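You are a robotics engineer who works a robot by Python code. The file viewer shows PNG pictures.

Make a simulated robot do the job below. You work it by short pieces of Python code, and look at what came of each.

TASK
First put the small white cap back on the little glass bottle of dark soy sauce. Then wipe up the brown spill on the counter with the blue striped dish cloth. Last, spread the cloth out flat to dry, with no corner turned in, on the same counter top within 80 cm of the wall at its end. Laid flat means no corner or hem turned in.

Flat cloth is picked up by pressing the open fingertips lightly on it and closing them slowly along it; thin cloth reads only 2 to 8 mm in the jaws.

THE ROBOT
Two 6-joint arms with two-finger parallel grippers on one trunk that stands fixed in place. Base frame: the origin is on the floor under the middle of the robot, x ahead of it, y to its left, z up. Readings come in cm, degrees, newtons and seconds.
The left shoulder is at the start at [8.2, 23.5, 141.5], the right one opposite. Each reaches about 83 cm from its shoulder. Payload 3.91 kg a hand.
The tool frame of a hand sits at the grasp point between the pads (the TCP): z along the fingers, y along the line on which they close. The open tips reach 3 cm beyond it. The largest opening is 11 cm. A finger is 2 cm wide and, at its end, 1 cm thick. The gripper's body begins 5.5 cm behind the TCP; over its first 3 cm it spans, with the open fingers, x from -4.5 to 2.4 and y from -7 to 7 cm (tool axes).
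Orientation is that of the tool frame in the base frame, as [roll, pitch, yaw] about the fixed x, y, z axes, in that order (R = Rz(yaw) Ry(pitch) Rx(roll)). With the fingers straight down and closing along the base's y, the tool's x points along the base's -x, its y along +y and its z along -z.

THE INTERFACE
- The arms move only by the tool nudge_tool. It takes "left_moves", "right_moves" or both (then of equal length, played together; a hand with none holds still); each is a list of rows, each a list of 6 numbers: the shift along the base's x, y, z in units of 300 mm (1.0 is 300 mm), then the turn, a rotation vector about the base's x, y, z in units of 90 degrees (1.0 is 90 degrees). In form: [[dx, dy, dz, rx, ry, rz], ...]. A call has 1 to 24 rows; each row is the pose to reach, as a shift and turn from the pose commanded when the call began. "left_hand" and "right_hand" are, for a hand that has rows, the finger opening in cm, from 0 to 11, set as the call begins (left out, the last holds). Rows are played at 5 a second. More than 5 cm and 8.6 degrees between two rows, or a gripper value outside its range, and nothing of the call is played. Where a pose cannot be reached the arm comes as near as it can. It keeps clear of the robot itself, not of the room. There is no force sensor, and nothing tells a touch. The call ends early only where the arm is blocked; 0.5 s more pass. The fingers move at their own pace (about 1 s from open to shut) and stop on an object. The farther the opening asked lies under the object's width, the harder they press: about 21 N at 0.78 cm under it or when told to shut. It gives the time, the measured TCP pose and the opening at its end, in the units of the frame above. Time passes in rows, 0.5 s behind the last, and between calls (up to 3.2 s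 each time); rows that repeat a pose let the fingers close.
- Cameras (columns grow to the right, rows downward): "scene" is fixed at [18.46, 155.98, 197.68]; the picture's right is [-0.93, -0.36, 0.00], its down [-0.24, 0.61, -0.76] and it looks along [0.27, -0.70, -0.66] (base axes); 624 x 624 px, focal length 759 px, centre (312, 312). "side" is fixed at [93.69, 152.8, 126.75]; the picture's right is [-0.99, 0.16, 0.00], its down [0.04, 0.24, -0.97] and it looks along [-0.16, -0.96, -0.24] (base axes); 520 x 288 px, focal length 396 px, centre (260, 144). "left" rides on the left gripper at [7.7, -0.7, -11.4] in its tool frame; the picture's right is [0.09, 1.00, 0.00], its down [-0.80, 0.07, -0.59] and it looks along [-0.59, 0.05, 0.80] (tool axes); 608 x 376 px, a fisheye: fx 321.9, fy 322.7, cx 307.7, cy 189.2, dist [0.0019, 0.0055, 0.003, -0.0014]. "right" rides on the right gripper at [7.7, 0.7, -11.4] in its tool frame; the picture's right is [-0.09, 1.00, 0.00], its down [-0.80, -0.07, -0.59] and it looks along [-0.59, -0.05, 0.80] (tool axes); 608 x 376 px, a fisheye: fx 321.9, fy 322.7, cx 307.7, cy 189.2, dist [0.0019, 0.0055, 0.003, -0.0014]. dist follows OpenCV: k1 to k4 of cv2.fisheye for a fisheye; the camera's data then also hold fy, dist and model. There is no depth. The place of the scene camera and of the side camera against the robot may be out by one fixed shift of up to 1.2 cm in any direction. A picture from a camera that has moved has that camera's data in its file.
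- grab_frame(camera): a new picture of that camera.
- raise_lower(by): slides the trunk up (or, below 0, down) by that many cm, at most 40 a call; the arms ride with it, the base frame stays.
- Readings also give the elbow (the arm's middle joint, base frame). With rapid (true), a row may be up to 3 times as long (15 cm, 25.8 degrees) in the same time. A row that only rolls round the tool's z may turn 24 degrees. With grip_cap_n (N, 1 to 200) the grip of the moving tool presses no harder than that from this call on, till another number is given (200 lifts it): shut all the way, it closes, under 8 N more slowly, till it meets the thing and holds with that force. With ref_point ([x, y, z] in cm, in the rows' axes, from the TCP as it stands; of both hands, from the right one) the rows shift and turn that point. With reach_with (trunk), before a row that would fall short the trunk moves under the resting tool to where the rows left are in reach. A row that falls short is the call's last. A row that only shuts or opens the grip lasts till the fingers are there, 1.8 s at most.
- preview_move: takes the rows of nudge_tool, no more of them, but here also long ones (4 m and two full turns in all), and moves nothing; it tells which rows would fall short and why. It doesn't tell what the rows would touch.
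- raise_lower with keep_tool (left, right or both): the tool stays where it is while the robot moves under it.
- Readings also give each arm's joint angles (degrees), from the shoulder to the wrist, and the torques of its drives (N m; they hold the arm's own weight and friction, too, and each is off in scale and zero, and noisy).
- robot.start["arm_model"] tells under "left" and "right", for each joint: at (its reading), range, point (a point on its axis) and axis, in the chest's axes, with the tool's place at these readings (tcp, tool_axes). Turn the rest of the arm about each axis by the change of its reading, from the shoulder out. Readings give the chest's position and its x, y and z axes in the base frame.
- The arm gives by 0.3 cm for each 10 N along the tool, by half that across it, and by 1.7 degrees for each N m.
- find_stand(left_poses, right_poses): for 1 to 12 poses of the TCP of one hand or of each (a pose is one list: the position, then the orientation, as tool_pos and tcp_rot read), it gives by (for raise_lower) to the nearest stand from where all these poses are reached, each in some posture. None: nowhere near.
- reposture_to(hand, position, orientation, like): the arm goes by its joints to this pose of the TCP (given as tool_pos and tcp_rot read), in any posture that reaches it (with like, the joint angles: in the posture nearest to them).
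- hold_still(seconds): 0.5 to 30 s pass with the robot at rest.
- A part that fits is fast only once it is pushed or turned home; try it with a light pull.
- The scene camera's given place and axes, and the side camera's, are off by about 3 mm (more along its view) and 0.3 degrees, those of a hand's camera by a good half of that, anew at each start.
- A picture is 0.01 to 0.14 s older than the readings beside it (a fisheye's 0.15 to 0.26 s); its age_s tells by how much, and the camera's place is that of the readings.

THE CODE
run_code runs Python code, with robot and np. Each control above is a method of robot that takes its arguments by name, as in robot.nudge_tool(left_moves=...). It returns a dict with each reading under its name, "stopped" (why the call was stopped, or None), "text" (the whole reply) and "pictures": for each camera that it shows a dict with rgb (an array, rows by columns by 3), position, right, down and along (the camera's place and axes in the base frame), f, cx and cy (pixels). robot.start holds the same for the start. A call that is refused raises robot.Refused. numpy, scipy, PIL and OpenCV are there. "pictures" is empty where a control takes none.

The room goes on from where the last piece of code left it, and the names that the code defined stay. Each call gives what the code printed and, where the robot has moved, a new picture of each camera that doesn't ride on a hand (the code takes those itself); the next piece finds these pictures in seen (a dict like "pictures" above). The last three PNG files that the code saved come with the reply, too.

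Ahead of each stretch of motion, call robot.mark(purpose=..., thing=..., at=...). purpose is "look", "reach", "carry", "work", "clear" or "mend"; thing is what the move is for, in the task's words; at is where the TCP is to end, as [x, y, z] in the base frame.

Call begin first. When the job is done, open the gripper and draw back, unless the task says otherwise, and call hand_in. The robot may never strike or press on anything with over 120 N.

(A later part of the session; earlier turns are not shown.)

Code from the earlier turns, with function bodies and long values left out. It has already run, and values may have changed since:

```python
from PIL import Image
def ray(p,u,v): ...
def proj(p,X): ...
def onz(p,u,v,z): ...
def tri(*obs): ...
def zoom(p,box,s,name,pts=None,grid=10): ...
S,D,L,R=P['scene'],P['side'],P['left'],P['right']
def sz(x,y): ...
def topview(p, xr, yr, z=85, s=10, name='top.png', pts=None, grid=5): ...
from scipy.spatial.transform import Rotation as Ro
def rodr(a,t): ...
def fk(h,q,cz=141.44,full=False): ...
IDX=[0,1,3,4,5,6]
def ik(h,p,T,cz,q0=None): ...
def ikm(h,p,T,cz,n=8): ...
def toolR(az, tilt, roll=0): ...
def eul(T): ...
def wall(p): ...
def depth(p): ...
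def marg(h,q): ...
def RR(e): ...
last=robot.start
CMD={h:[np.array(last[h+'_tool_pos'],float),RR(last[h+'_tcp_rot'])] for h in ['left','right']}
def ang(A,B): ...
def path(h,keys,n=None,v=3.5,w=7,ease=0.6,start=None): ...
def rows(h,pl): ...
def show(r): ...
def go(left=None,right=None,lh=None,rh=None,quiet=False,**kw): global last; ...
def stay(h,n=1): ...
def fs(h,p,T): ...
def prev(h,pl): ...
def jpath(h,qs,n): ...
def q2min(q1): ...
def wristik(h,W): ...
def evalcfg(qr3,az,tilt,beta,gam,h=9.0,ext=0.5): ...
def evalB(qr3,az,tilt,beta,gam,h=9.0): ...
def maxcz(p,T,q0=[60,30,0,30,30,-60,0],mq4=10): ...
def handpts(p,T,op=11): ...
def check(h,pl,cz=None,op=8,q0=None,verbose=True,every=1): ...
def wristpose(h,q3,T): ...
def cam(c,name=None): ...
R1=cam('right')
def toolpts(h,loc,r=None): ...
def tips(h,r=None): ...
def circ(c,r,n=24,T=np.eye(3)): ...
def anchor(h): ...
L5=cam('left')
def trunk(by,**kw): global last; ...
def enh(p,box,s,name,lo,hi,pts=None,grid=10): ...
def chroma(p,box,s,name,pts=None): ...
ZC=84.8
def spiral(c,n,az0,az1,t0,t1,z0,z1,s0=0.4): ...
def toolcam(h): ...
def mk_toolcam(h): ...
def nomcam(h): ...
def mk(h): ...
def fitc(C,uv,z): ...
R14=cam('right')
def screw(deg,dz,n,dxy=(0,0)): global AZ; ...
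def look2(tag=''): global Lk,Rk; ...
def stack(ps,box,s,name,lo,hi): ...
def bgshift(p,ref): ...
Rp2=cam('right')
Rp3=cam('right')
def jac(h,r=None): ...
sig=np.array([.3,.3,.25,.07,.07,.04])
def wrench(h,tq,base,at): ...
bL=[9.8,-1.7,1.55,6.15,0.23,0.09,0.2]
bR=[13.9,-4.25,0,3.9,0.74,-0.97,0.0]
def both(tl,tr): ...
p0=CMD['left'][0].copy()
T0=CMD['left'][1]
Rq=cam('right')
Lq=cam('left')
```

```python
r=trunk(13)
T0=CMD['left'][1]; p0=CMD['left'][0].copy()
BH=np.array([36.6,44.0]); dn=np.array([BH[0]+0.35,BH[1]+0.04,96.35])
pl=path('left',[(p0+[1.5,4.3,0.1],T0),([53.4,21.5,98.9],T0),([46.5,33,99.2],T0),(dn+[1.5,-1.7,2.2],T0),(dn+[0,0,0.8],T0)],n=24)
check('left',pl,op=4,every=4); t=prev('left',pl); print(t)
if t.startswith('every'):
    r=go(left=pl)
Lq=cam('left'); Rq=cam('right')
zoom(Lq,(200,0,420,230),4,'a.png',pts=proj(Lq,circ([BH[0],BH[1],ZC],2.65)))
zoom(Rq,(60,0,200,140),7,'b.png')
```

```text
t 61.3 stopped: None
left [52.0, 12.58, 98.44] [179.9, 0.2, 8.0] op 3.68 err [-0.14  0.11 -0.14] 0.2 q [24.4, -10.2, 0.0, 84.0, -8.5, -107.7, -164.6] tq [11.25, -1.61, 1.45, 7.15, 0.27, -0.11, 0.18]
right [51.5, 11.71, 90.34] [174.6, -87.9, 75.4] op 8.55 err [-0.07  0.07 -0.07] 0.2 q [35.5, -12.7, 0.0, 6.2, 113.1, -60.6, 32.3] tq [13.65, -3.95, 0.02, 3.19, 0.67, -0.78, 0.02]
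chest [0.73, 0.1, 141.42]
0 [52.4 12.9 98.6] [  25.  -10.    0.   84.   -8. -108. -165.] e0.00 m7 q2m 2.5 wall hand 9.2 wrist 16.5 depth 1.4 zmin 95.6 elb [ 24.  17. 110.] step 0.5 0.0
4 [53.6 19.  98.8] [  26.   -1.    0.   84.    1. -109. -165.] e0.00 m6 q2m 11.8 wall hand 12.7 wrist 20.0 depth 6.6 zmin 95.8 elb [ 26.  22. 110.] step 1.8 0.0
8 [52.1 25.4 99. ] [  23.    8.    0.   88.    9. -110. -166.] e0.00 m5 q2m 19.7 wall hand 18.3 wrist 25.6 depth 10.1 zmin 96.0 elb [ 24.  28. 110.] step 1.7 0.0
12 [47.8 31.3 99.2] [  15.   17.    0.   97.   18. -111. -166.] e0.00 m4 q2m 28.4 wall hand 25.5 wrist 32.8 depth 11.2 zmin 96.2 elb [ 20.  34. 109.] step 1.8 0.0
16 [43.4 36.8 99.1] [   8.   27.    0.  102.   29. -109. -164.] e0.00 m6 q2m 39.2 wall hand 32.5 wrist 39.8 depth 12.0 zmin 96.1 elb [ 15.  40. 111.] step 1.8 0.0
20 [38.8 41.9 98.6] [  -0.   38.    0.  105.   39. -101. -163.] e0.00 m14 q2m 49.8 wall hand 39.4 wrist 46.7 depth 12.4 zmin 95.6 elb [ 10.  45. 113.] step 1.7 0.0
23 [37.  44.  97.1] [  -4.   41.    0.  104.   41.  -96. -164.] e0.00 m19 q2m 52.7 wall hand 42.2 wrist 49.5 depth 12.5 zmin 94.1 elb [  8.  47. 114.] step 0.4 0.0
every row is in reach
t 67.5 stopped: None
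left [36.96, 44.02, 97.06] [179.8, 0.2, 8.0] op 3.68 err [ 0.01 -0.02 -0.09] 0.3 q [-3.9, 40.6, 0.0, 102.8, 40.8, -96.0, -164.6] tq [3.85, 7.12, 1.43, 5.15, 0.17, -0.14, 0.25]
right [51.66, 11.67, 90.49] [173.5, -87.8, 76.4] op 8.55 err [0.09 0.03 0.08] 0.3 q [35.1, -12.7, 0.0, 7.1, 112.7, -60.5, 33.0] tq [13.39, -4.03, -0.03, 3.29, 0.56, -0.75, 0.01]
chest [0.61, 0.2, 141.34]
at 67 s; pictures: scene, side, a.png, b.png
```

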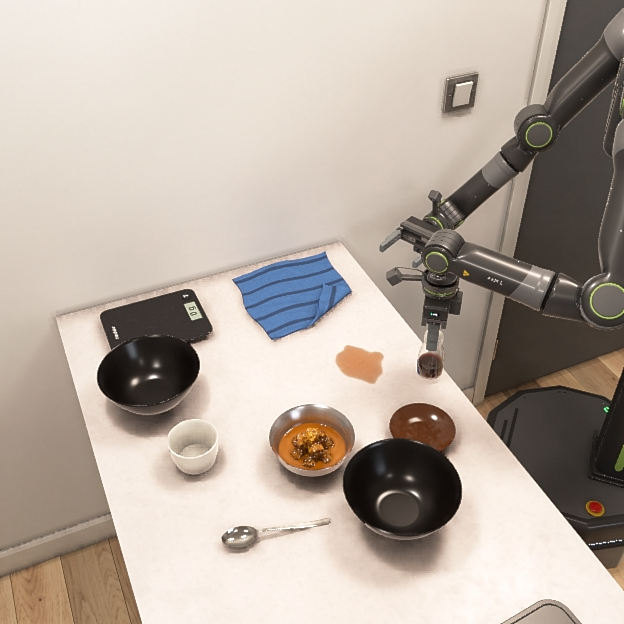

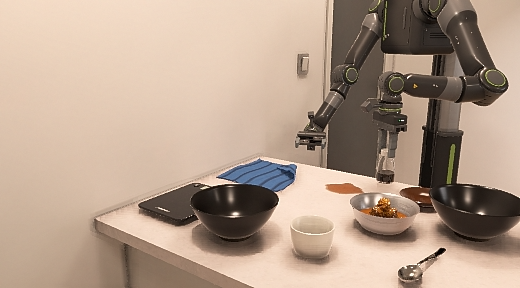

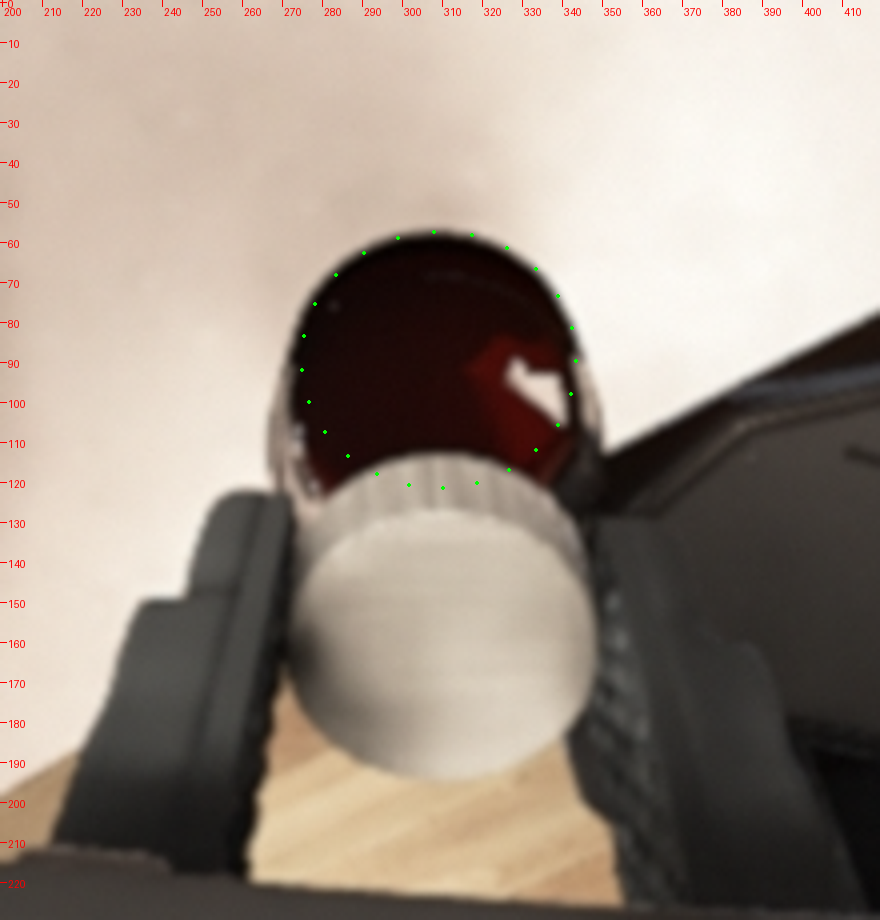

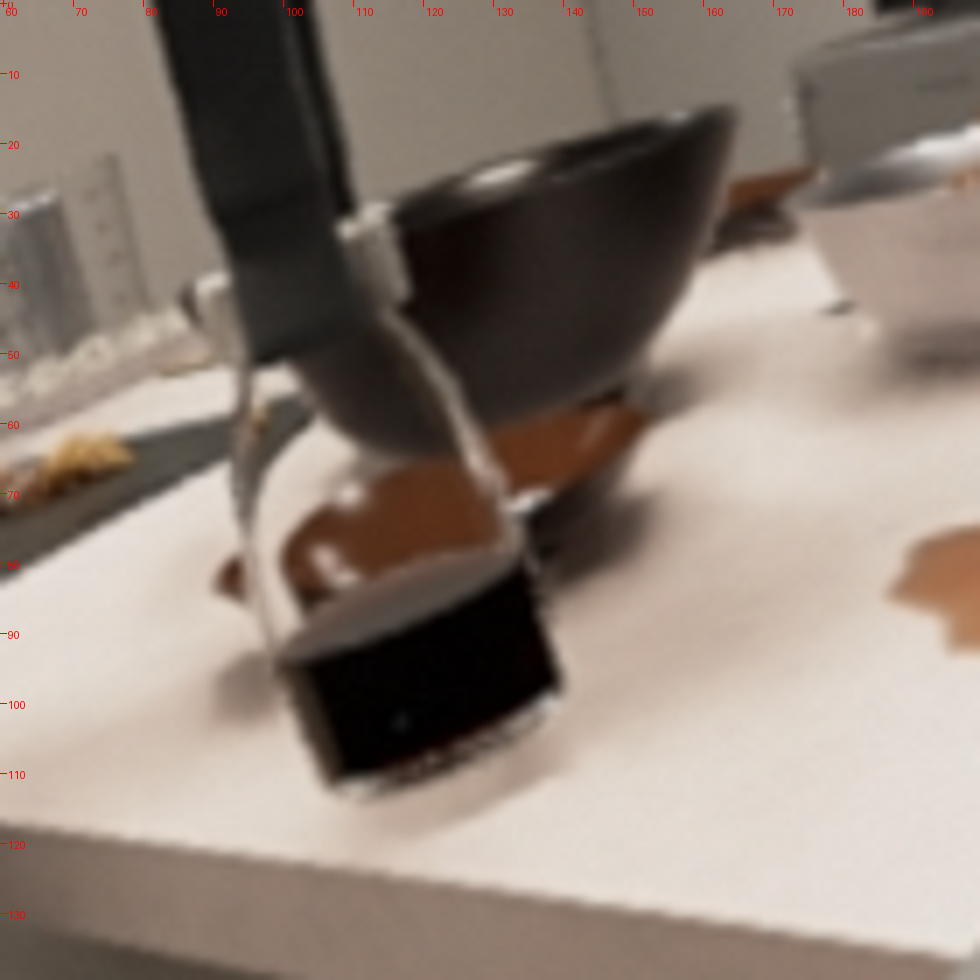

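```python
robot.mark(purpose='carry',thing='little glass bottle of soy sauce',at=[36.95,44.04,96.2])
r=go(left=[(dn+[0,0,0.45],T0),(dn+[0,0,0.1],T0),(dn+[0,0,-0.15],T0),(dn+[0,0,-0.3],T0)])
J,_=jac('left'); dt=(np.array(r['left_joint torques'])-np.array([3.4,7.1,1.5,5.0,0.2,0,0.2]))[IDX]
print('F',np.linalg.lstsq(J[:3].T/sig[:,None],dt/sig,rcond=None)[0])
Sq=cam('scene'); Rq=cam('right')
a=topview(S,(38,64),(34,60),z=ZC,s=22,name=None); b=topview(Sq,(38,64),(34,60),z=ZC,s=22,name='a.png')
Image.fromarray(np.hstack([a,np.array(Image.open('a.png'))])).save('a.png')
zoom(Rq,(60,0,300,140),5,'b.png')
```

```text
t 68.4 stopped: None
left [36.83, 44.11, 96.46] [-180.0, 0.1, 8.0] op 3.68 err [-0.12  0.07  0.41] 0.1 q [-4.1, 39.7, 0.0, 101.6, 39.6, -95.1, -165.6] tq [1.69, 5.51, 1.52, 2.88, 0.65, 0.08, 0.14]
right [51.58, 11.72, 90.55] [173.0, -87.8, 77.0] op 8.55 err [0.01 0.08 0.14] 0.3 q [35.1, -12.7, 0.0, 7.1, 112.7, -60.5, 33.0] tq [13.36, -4.07, 0.19, 3.37, 0.61, -0.72, 0.0]
chest [0.33, 0.21, 141.58]
F [ 0.18 -1.67 -7.95]
at 68 s; pictures: scene, side, a.png, b.png
```

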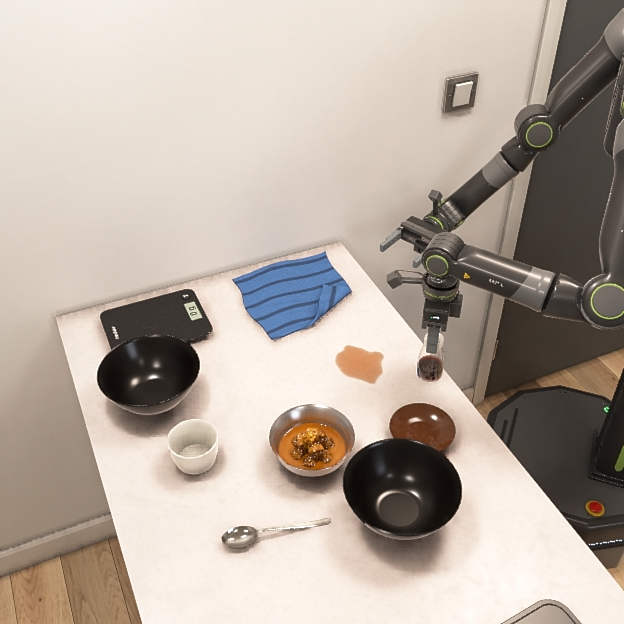

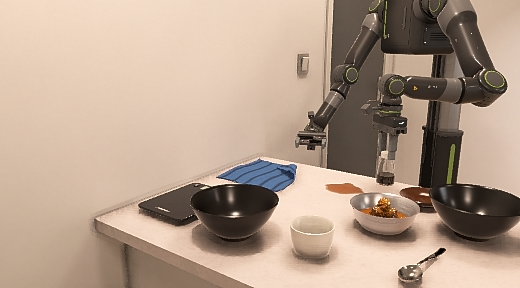

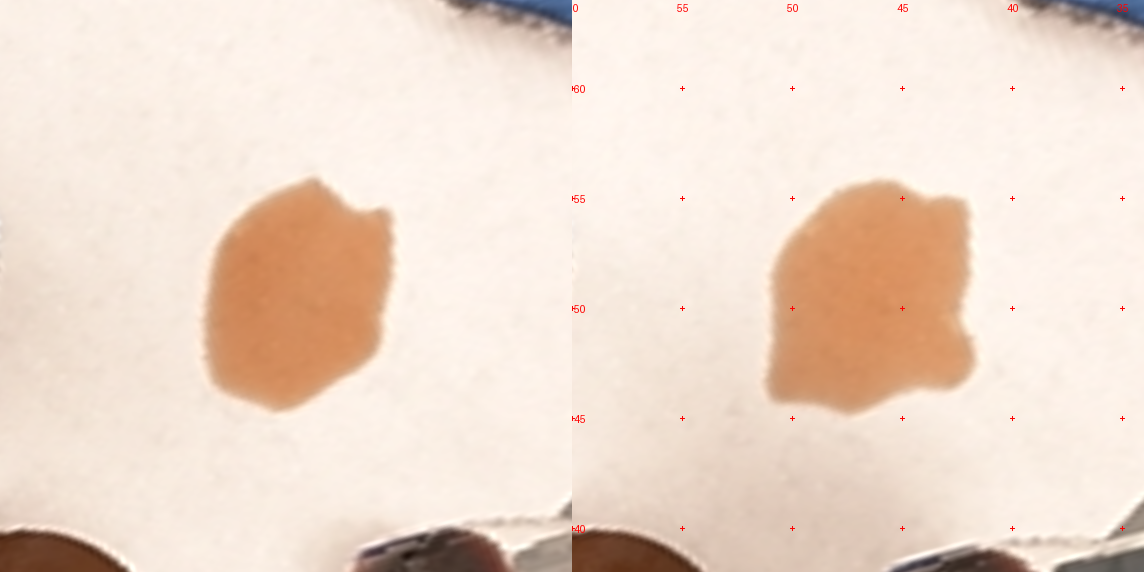

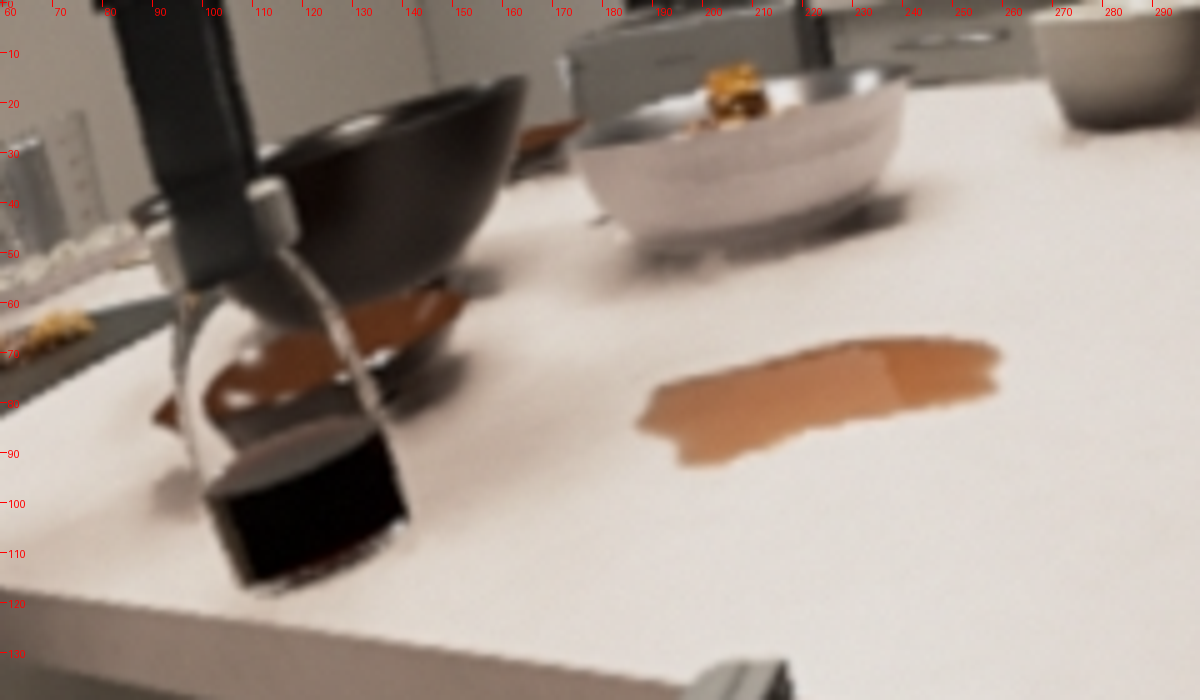

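```python
Rq=cam('right')
zoom(Rq,(310,35,450,140),9,'a.png')
zoom(R,(425,25,545,105),10,'b.png')
zoom(Sq,(295,270,360,335),16,'c.png',grid=5)
```

```text
at 68 s; pictures: a.png, b.png, c.png
```

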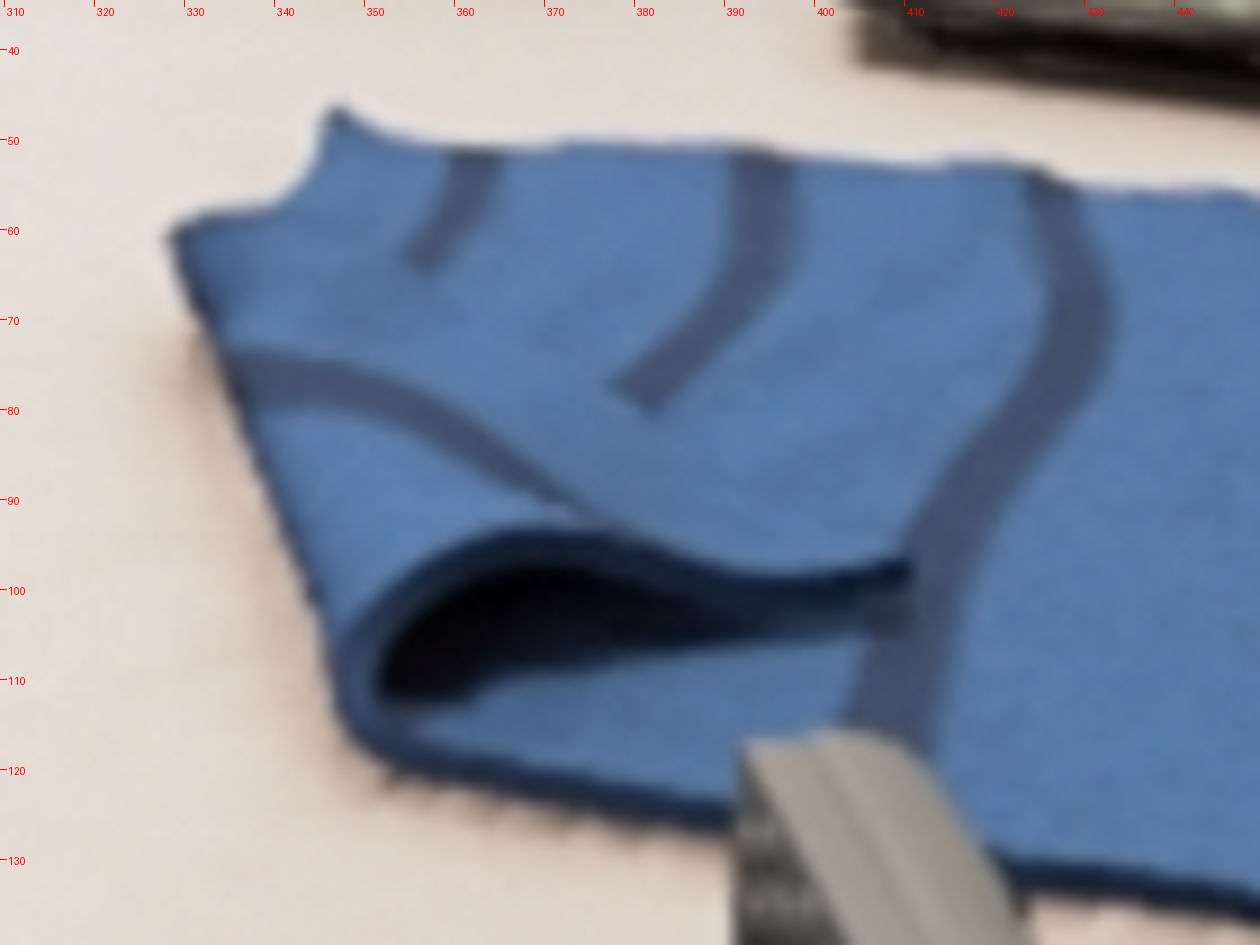

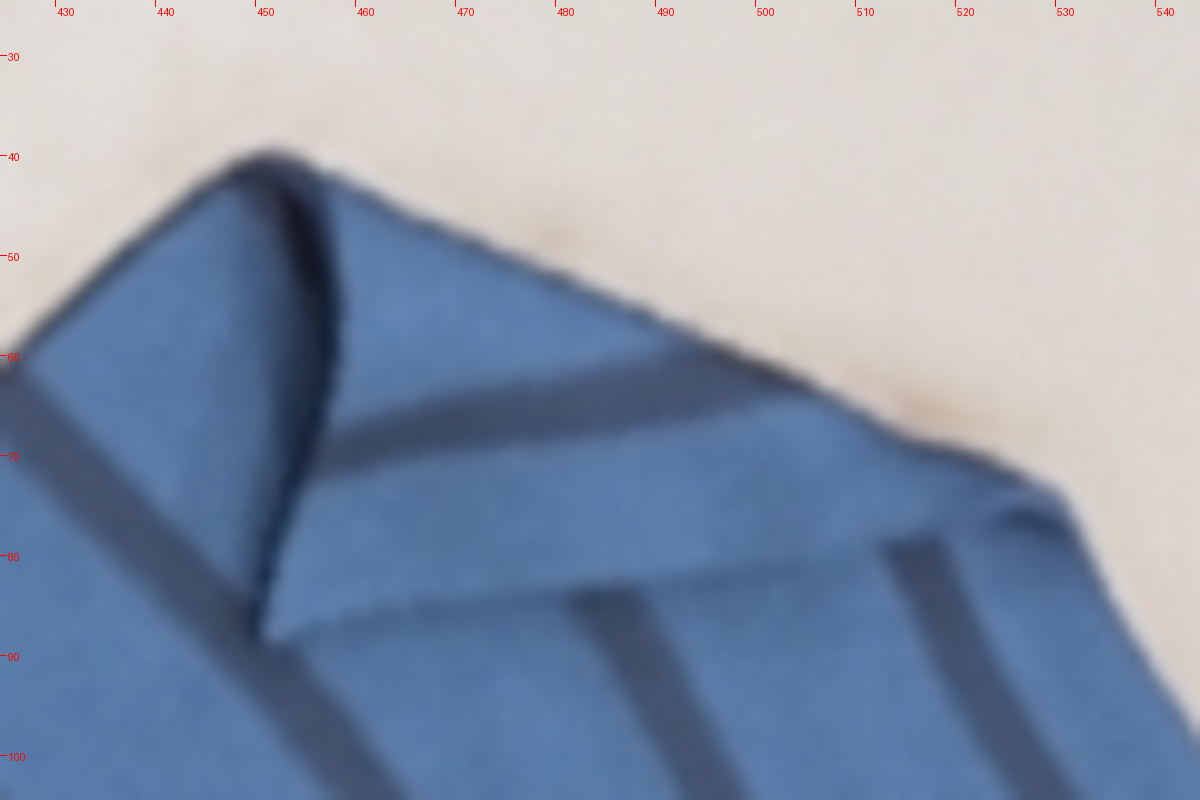

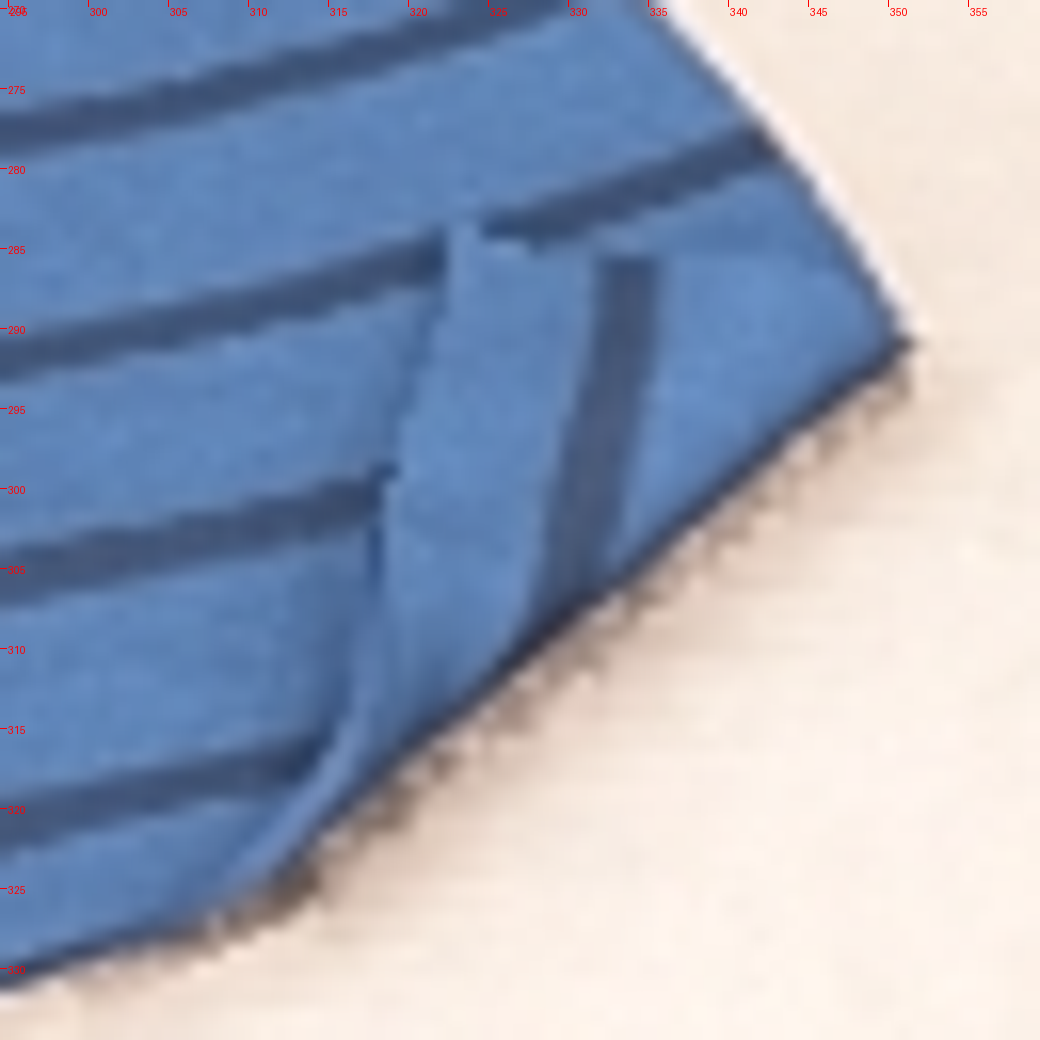

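```python
def fixR(p):
    q=dict(p); q['cx']=p['cx']-3.5; q['cy']=p['cy']-3.0; return q
def fixL(p):
    q=dict(p); q['cx']=p['cx']+1.2; q['cy']=p['cy']+0.8; return q
Ra_,Rb_=fixR(Rq),fixR(R)
print('spill check',tri((fixL(L),300,152),(Rb_,564,28.5)),tri((fixL(L),300,152),(fixR(R1),258,68)))
print('D',tri((Ra_,410.5,96.5),(Rb_,450.7,88.5)))
print('stripe on AD hem',tri((Ra_,377,92.5),(Rb_,455.5,71)),tri((Ra_,377,92.5),(fixL(L5),425,219)))
print('F1',tri((Ra_,348,115),(Rb_,451,40)))
print('F2',tri((Ra_,328.5,60),(Rb_,531,75)))
print('C',tri((Ra_,346.5,46),(Rb_,556,112.5)))
print('A',tri((fixR(R1),534.5,150.5),(Rb_,365,116.5)))
print('stripe3 on AD lower',tri((fixR(R1),410,127),(Rb_,425,61)))
topview(Rb_,(55,80),(10,50),z=85.9,s=28,name='a.png',grid=2);
```

```text
spill check (array([56.31, 45.69, 85.85]), [0.41, 0.41]) (array([56.32, 45.53, 85.07]), [0.0, 0.0])
D (array([67.73, 26.01, 85.75]), [0.17, 0.17])
stripe on AD hem (array([64.39, 26.37, 86.59]), [0.3, 0.3]) (array([63.1 , 24.72, 87.5 ]), [0.1, 0.1])
F1 (array([60.47, 25.74, 85.26]), [0.02, 0.02])
F2 (array([64.83, 40.04, 86.34]), [0.07, 0.07])
C (array([71.54, 48.21, 85.67]), [0.18, 0.18])
A (array([71.79, 12.99, 85.61]), [0.25, 0.25])
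stripe3 on AD lower (array([64.14, 21.69, 84.94]), [0.58, 0.58])
at 68 s; pictures: a.png
```

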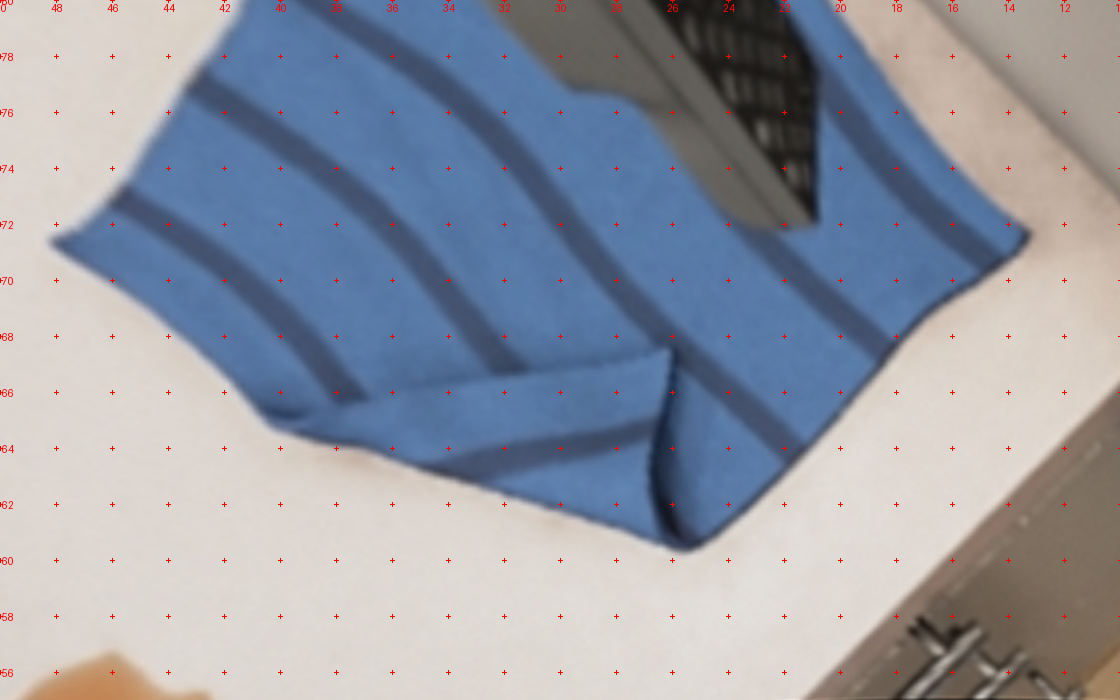

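```python
p0=CMD['left'][0].copy(); T0=CMD['left'][1]
rel=[(p0+[0,0,0.3],T0)]*3
robot.mark(purpose='clear',thing='little glass bottle of soy sauce',at=(p0+[0.5,-0.3,3.6]).round(1).tolist())
pl=rel+path('left',[(p0+[0.1,0,3.4],T0)],n=3,start=rel[-1])
r=go(left=pl,lh=7.5,quiet=True)
Lb=cam('left')
HV=np.array([65.6,27.3,100])
pl=path('left',[([42,41,100.8],toolR(-150,0)),([55,33.5,100.5],toolR(-95,0)),(HV,toolR(-45,0))],n=19)
check('left',pl,every=3); t=prev('left',pl); print(t)
if t.startswith('every'):
    robot.mark(purpose='reach',thing='blue striped dish cloth',at=[65.6,27.3,88.6])
    r=go(left=pl)
    La=cam('left')
    zoom(La,(0,0,608,376),2,'a.png',grid=50)
Rq2=cam('right'); zoom(Rq2,(70,10,170,130),7,'b.png')
zoom(Lb,(200,0,420,230),3,'c.png')
```

```text
0 [37.5 43.8 99.6] [  -3.   43.    0.  106.   43.  -99. -160.] e0.00 m16 q2m 54.9 wall hand 41.8 wrist 48.9 depth 12.8 zmin 96.6 elb [  9.  48. 115.] step 0.5 1.9
3 [ 42.   41.  100.8] [   6.   36.    0.  103.   38. -106. -141.] e0.00 m9 q2m 48.3 wall hand 36.4 wrist 43.8 depth 14.8 zmin 97.8 elb [ 14.  44. 113.] step 2.0 7.6
6 [ 47.4  37.9 100.7] [  15.   28.    0.   96.   30. -109. -121.] e0.00 m6 q2m 39.9 wall hand 30.5 wrist 37.8 depth 16.4 zmin 97.7 elb [ 19.  40. 112.] step 2.1 7.6
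9 [ 52.8  34.8 100.6] [  23.   22.    0.   85.   23. -108. -101.] e0.00 m7 q2m 34.0 wall hand 24.5 wrist 31.7 depth 17.6 zmin 97.6 elb [ 25.  36. 112.] step 2.1 7.6
12 [ 57.9  31.8 100.4] [  32.   17.    0.   73.   17. -105.  -79.] e0.00 m10 q2m 31.7 wall hand 19.9 wrist 26.0 depth 17.2 zmin 97.4 elb [ 29.  33. 114.] step 1.9 7.6
15 [ 62.7  29.  100.2] [ 40.  14.   0.  58.  14. -98. -57.] e0.00 m17 q2m 30.9 wall hand 15.5 wrist 20.6 depth 18.7 zmin 97.2 elb [ 34.  30. 117.] step 1.8 7.6
18 [ 65.6  27.3 100. ] [ 47.  12.   0.  47.  13. -93. -43.] e0.00 m22 q2m 30.5 wall hand 12.9 wrist 17.4 depth 19.2 zmin 97.0 elb [ 37.  28. 119.] step 0.4 1.9
every row is in reach
t 74.6 stopped: None
left [65.58, 27.24, 99.85] [-179.7, 0.2, 135.0] op 7.47 err [-0.02 -0.06 -0.15] 0.4 q [46.5, 12.4, 0.0, 46.7, 13.2, -92.5, -43.0] tq [15.08, 3.99, 1.7, 6.29, 0.28, -0.03, 0.14]
right [51.59, 11.87, 90.39] [173.5, -87.9, 76.4] op 8.55 err [ 0.02  0.23 -0.02] 0.3 q [35.0, -12.8, 0.0, 7.2, 112.7, -60.4, 32.8] tq [13.09, -3.5, 0.07, 3.79, 0.58, -0.76, -0.02]
chest [0.72, 0.08, 141.5]
at 75 s; pictures: scene, side, a.png, b.png, c.png
```

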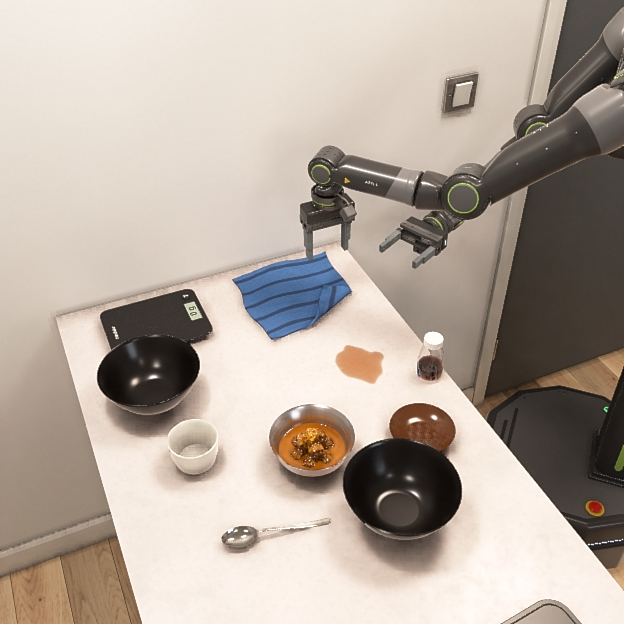

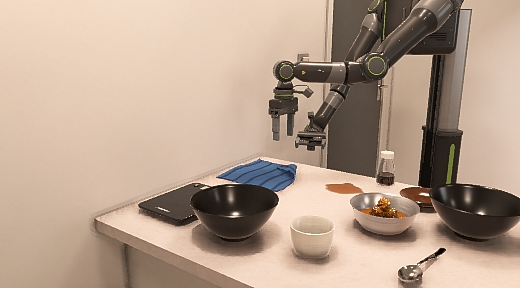

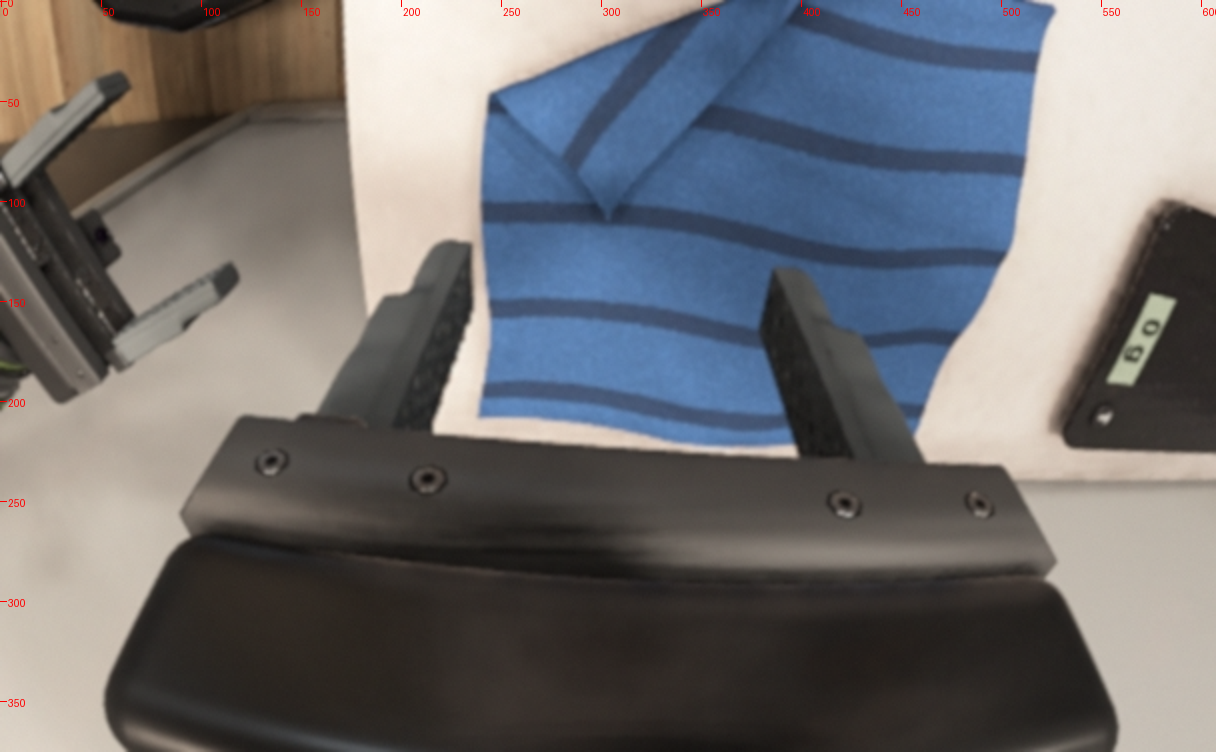

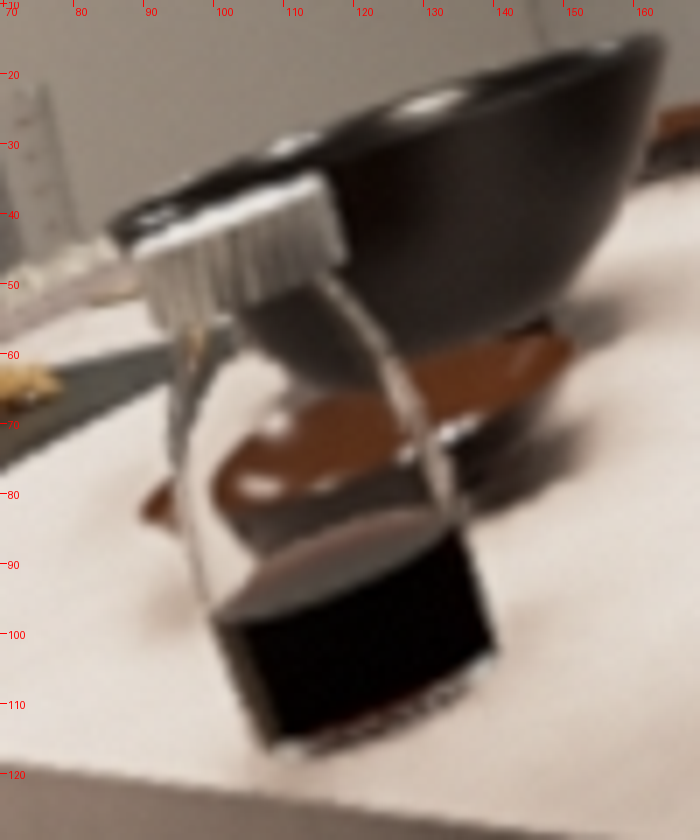

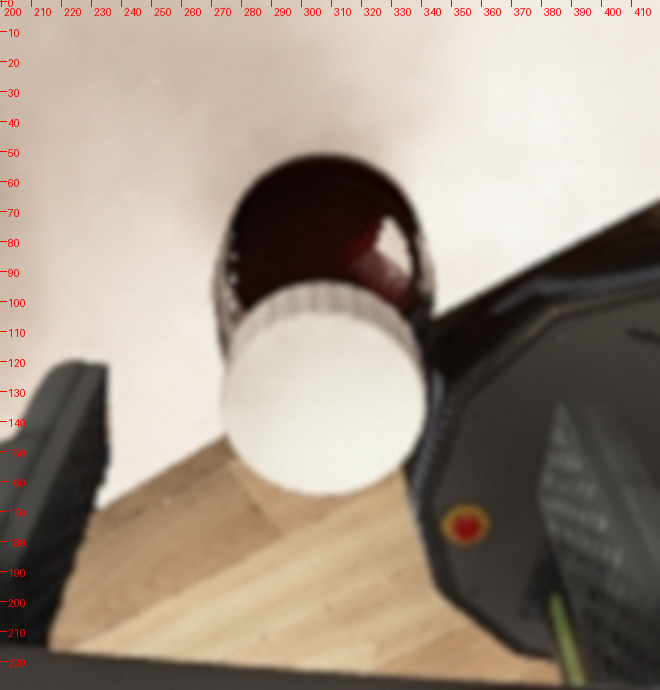

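```python
La=cam('left'); Rhi=cam('right')
r=trunk(-8.5)
Lb=cam('left'); Rb=cam('right')
zoom(La,(230,0,420,130),6,'a.png')
zoom(Lb,(200,0,440,200),5,'b.png')
zoom(Rb,(280,0,608,100),4,'c.png',pts=proj(Rb,tips('left')))
```

```text
t 76.2 stopped: None
left [65.51, 27.32, 91.62] [-179.8, 0.2, 135.0] op 7.47 err [-0.09  0.02  0.12] 0.3 q [46.3, 12.5, 0.0, 47.0, 13.3, -92.7, -43.0] tq [15.23, 3.43, 1.6, 5.72, 0.2, 0.03, 0.13]
right [51.51, 11.66, 81.94] [172.8, -87.9, 77.3] op 8.55 err [-0.06  0.02  0.03] 0.3 q [35.3, -12.7, 0.0, 6.5, 113.0, -60.5, 32.4] tq [13.15, -4.39, -0.29, 3.89, 0.57, -0.69, -0.03]
chest [0.55, 0.07, 132.91]
at 76 s; pictures: scene, side, a.png, b.png, c.png
```

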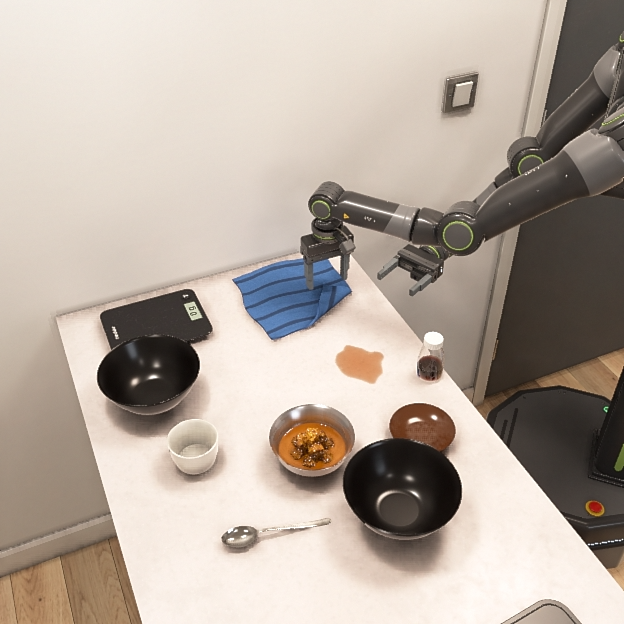

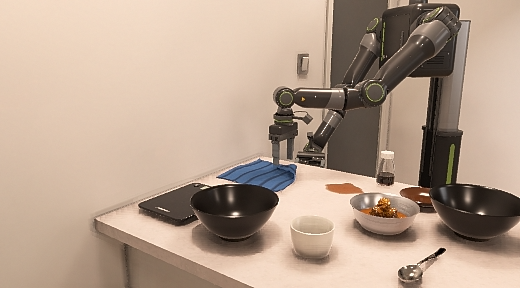

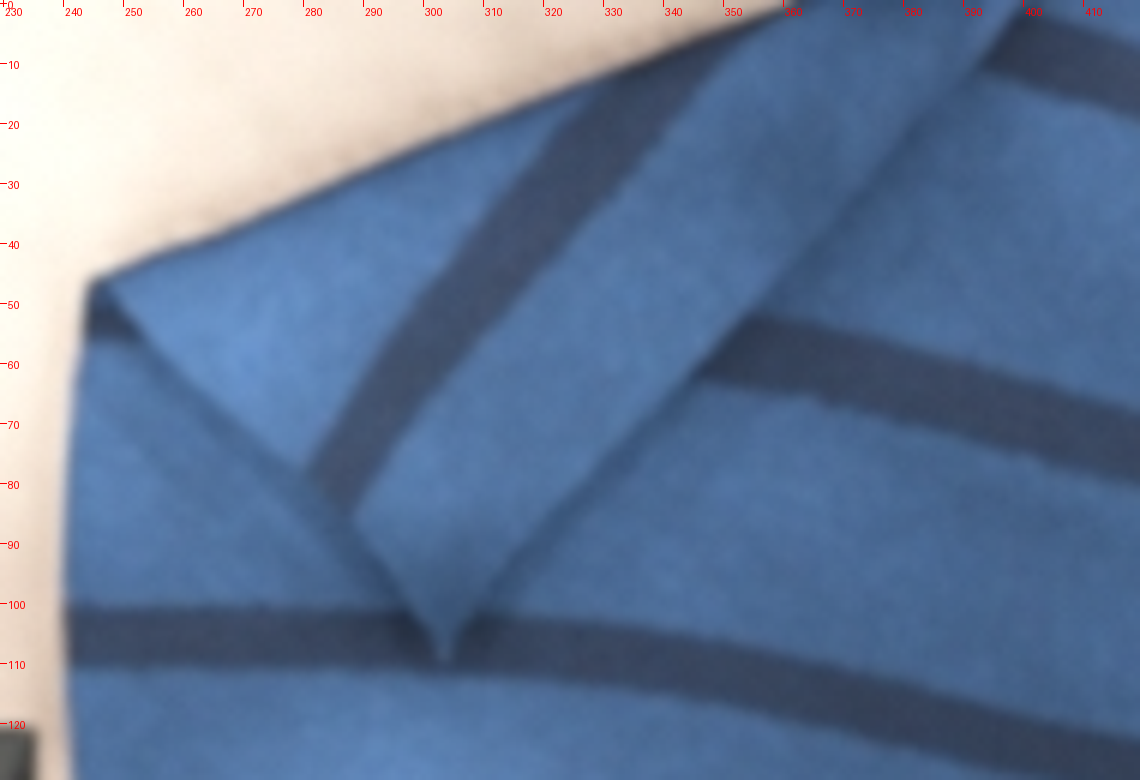

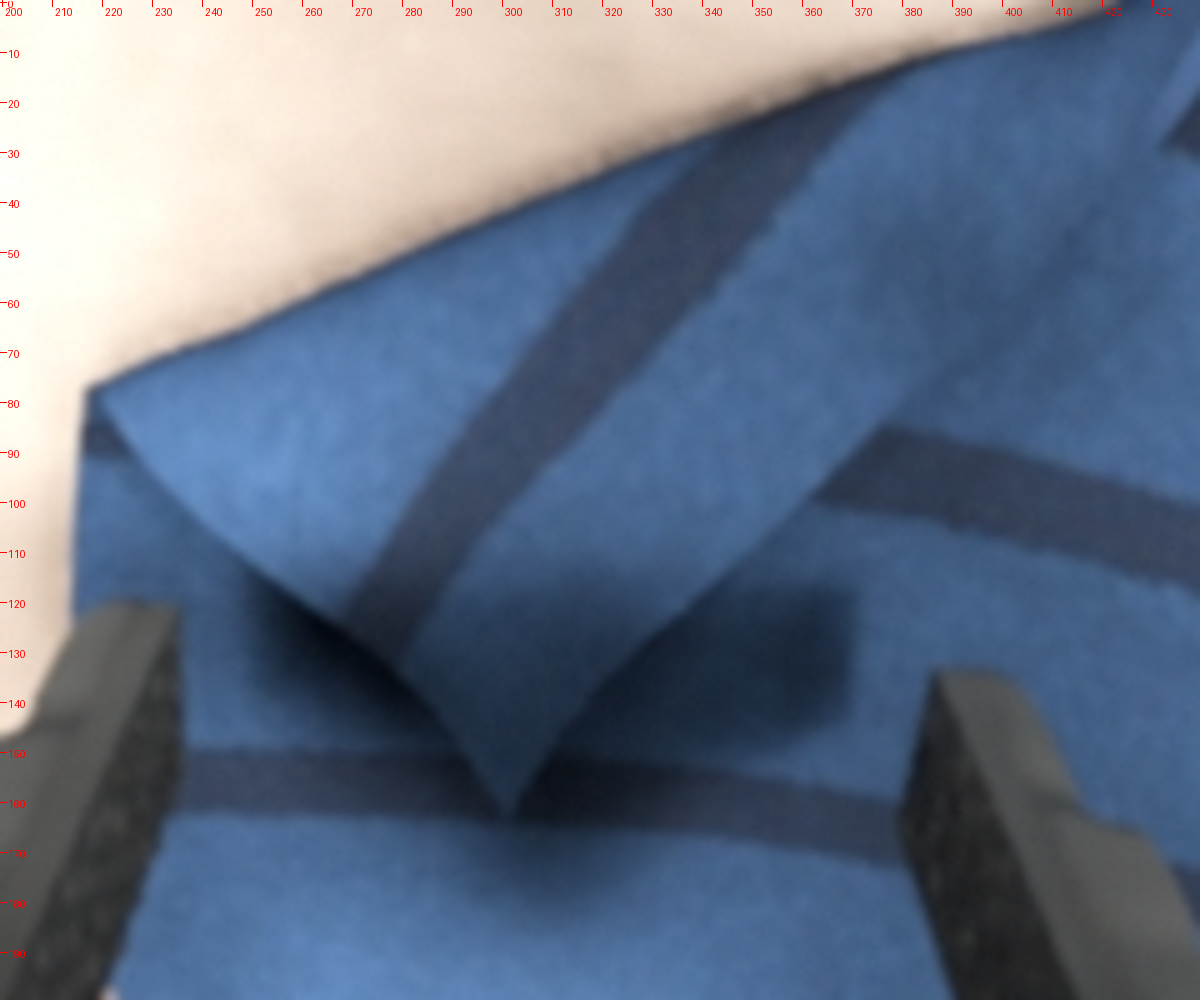

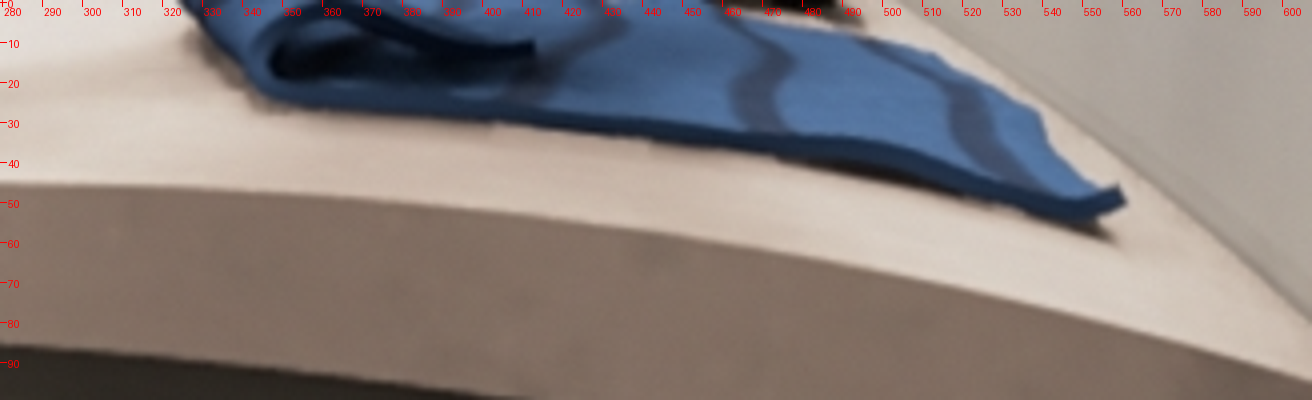

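```python
Lb=cam('left'); A_,B_=fixL(La),fixL(Lb)
print('D',tri((A_,303.5,110.5),(B_,301,163.5)))
print('stripe-hem outer',tri((A_,288,85.5),(B_,280,133.5)),'inner',tri((A_,280,78),(B_,267.5,123)))
print('F1',tri((A_,244.5,46),(B_,217,77)))
print('stripe2 lower at hem',tri((A_,243.3,56),(B_,215.5,91)))
print('D with right',tri((B_,301,163.5),(fixR(Rb),412.5,10)),tri((B_,301,163.5),(fixR(Rq),410.5,96.5)))
for nm,uv in [('C',(526,4)),('A',(239,206.5))]: print(nm,onz(A_,*uv,85.6))
topview(B_,(58,74),(18,38),z=85.9,s=50,name='a.png',grid=1);
```

```text
D (array([67.43, 25.02, 86.17]), [0.02, 0.02])
stripe-hem outer (array([64.77, 25.77, 87.09]), [0.01, 0.01]) inner (array([63.88, 25.69, 87.07]), [0.02, 0.02])
F1 (array([60.19, 25.24, 86.41]), [0.01, 0.01])
stripe2 lower at hem (array([60.69, 24.63, 86.52]), [0.02, 0.02])
D with right (array([67.26, 25.12, 86.23]), [0.14, 0.14]) (array([67.31, 25.07, 86.22]), [0.09, 0.09])
C [71.13 46.78 85.6 ]
A [71.34 12.72 85.6 ]
at 76 s; pictures: a.png
```

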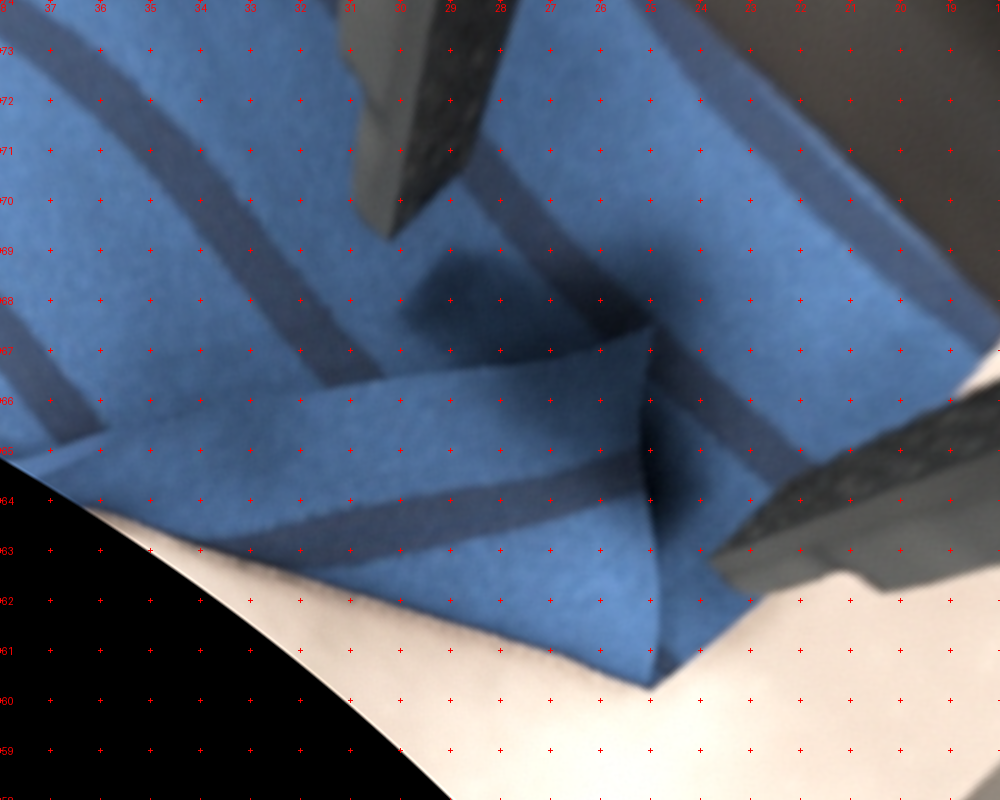

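```python
TP=toolR(-45,0); PG=np.array([65.75,26.75,88.6])
robot.mark(purpose='reach',thing='blue striped dish cloth',at=PG.tolist())
r=go(left=path('left',[(PG,TP)],n=4),lh=6.8)
Lc=cam('left'); Rc=cam('right')
zoom(Lc,(200,50,440,230),5,'a.png'); zoom(Rc,(320,0,480,60),7,'b.png')
```

```text
t 77.2 stopped: None
left [65.64, 26.75, 88.6] [-179.7, 0.1, 134.9] op 6.76 err [-0.11  0.    0.  ] 0.3 q [47.3, 11.4, 0.0, 39.6, 12.6, -86.3, -43.6] tq [14.82, 3.27, 1.23, 6.2, 0.21, -0.11, 0.19]
right [51.53, 11.67, 81.92] [173.5, -87.8, 76.4] op 8.55 err [-0.04  0.03  0.01] 0.3 q [35.3, -12.8, 0.0, 6.5, 113.0, -60.5, 32.4] tq [13.19, -4.2, -0.17, 3.4, 0.55, -0.78, 0.0]
chest [0.59, 0.07, 132.91]
at 77 s; pictures: scene, side, a.png, b.png
```

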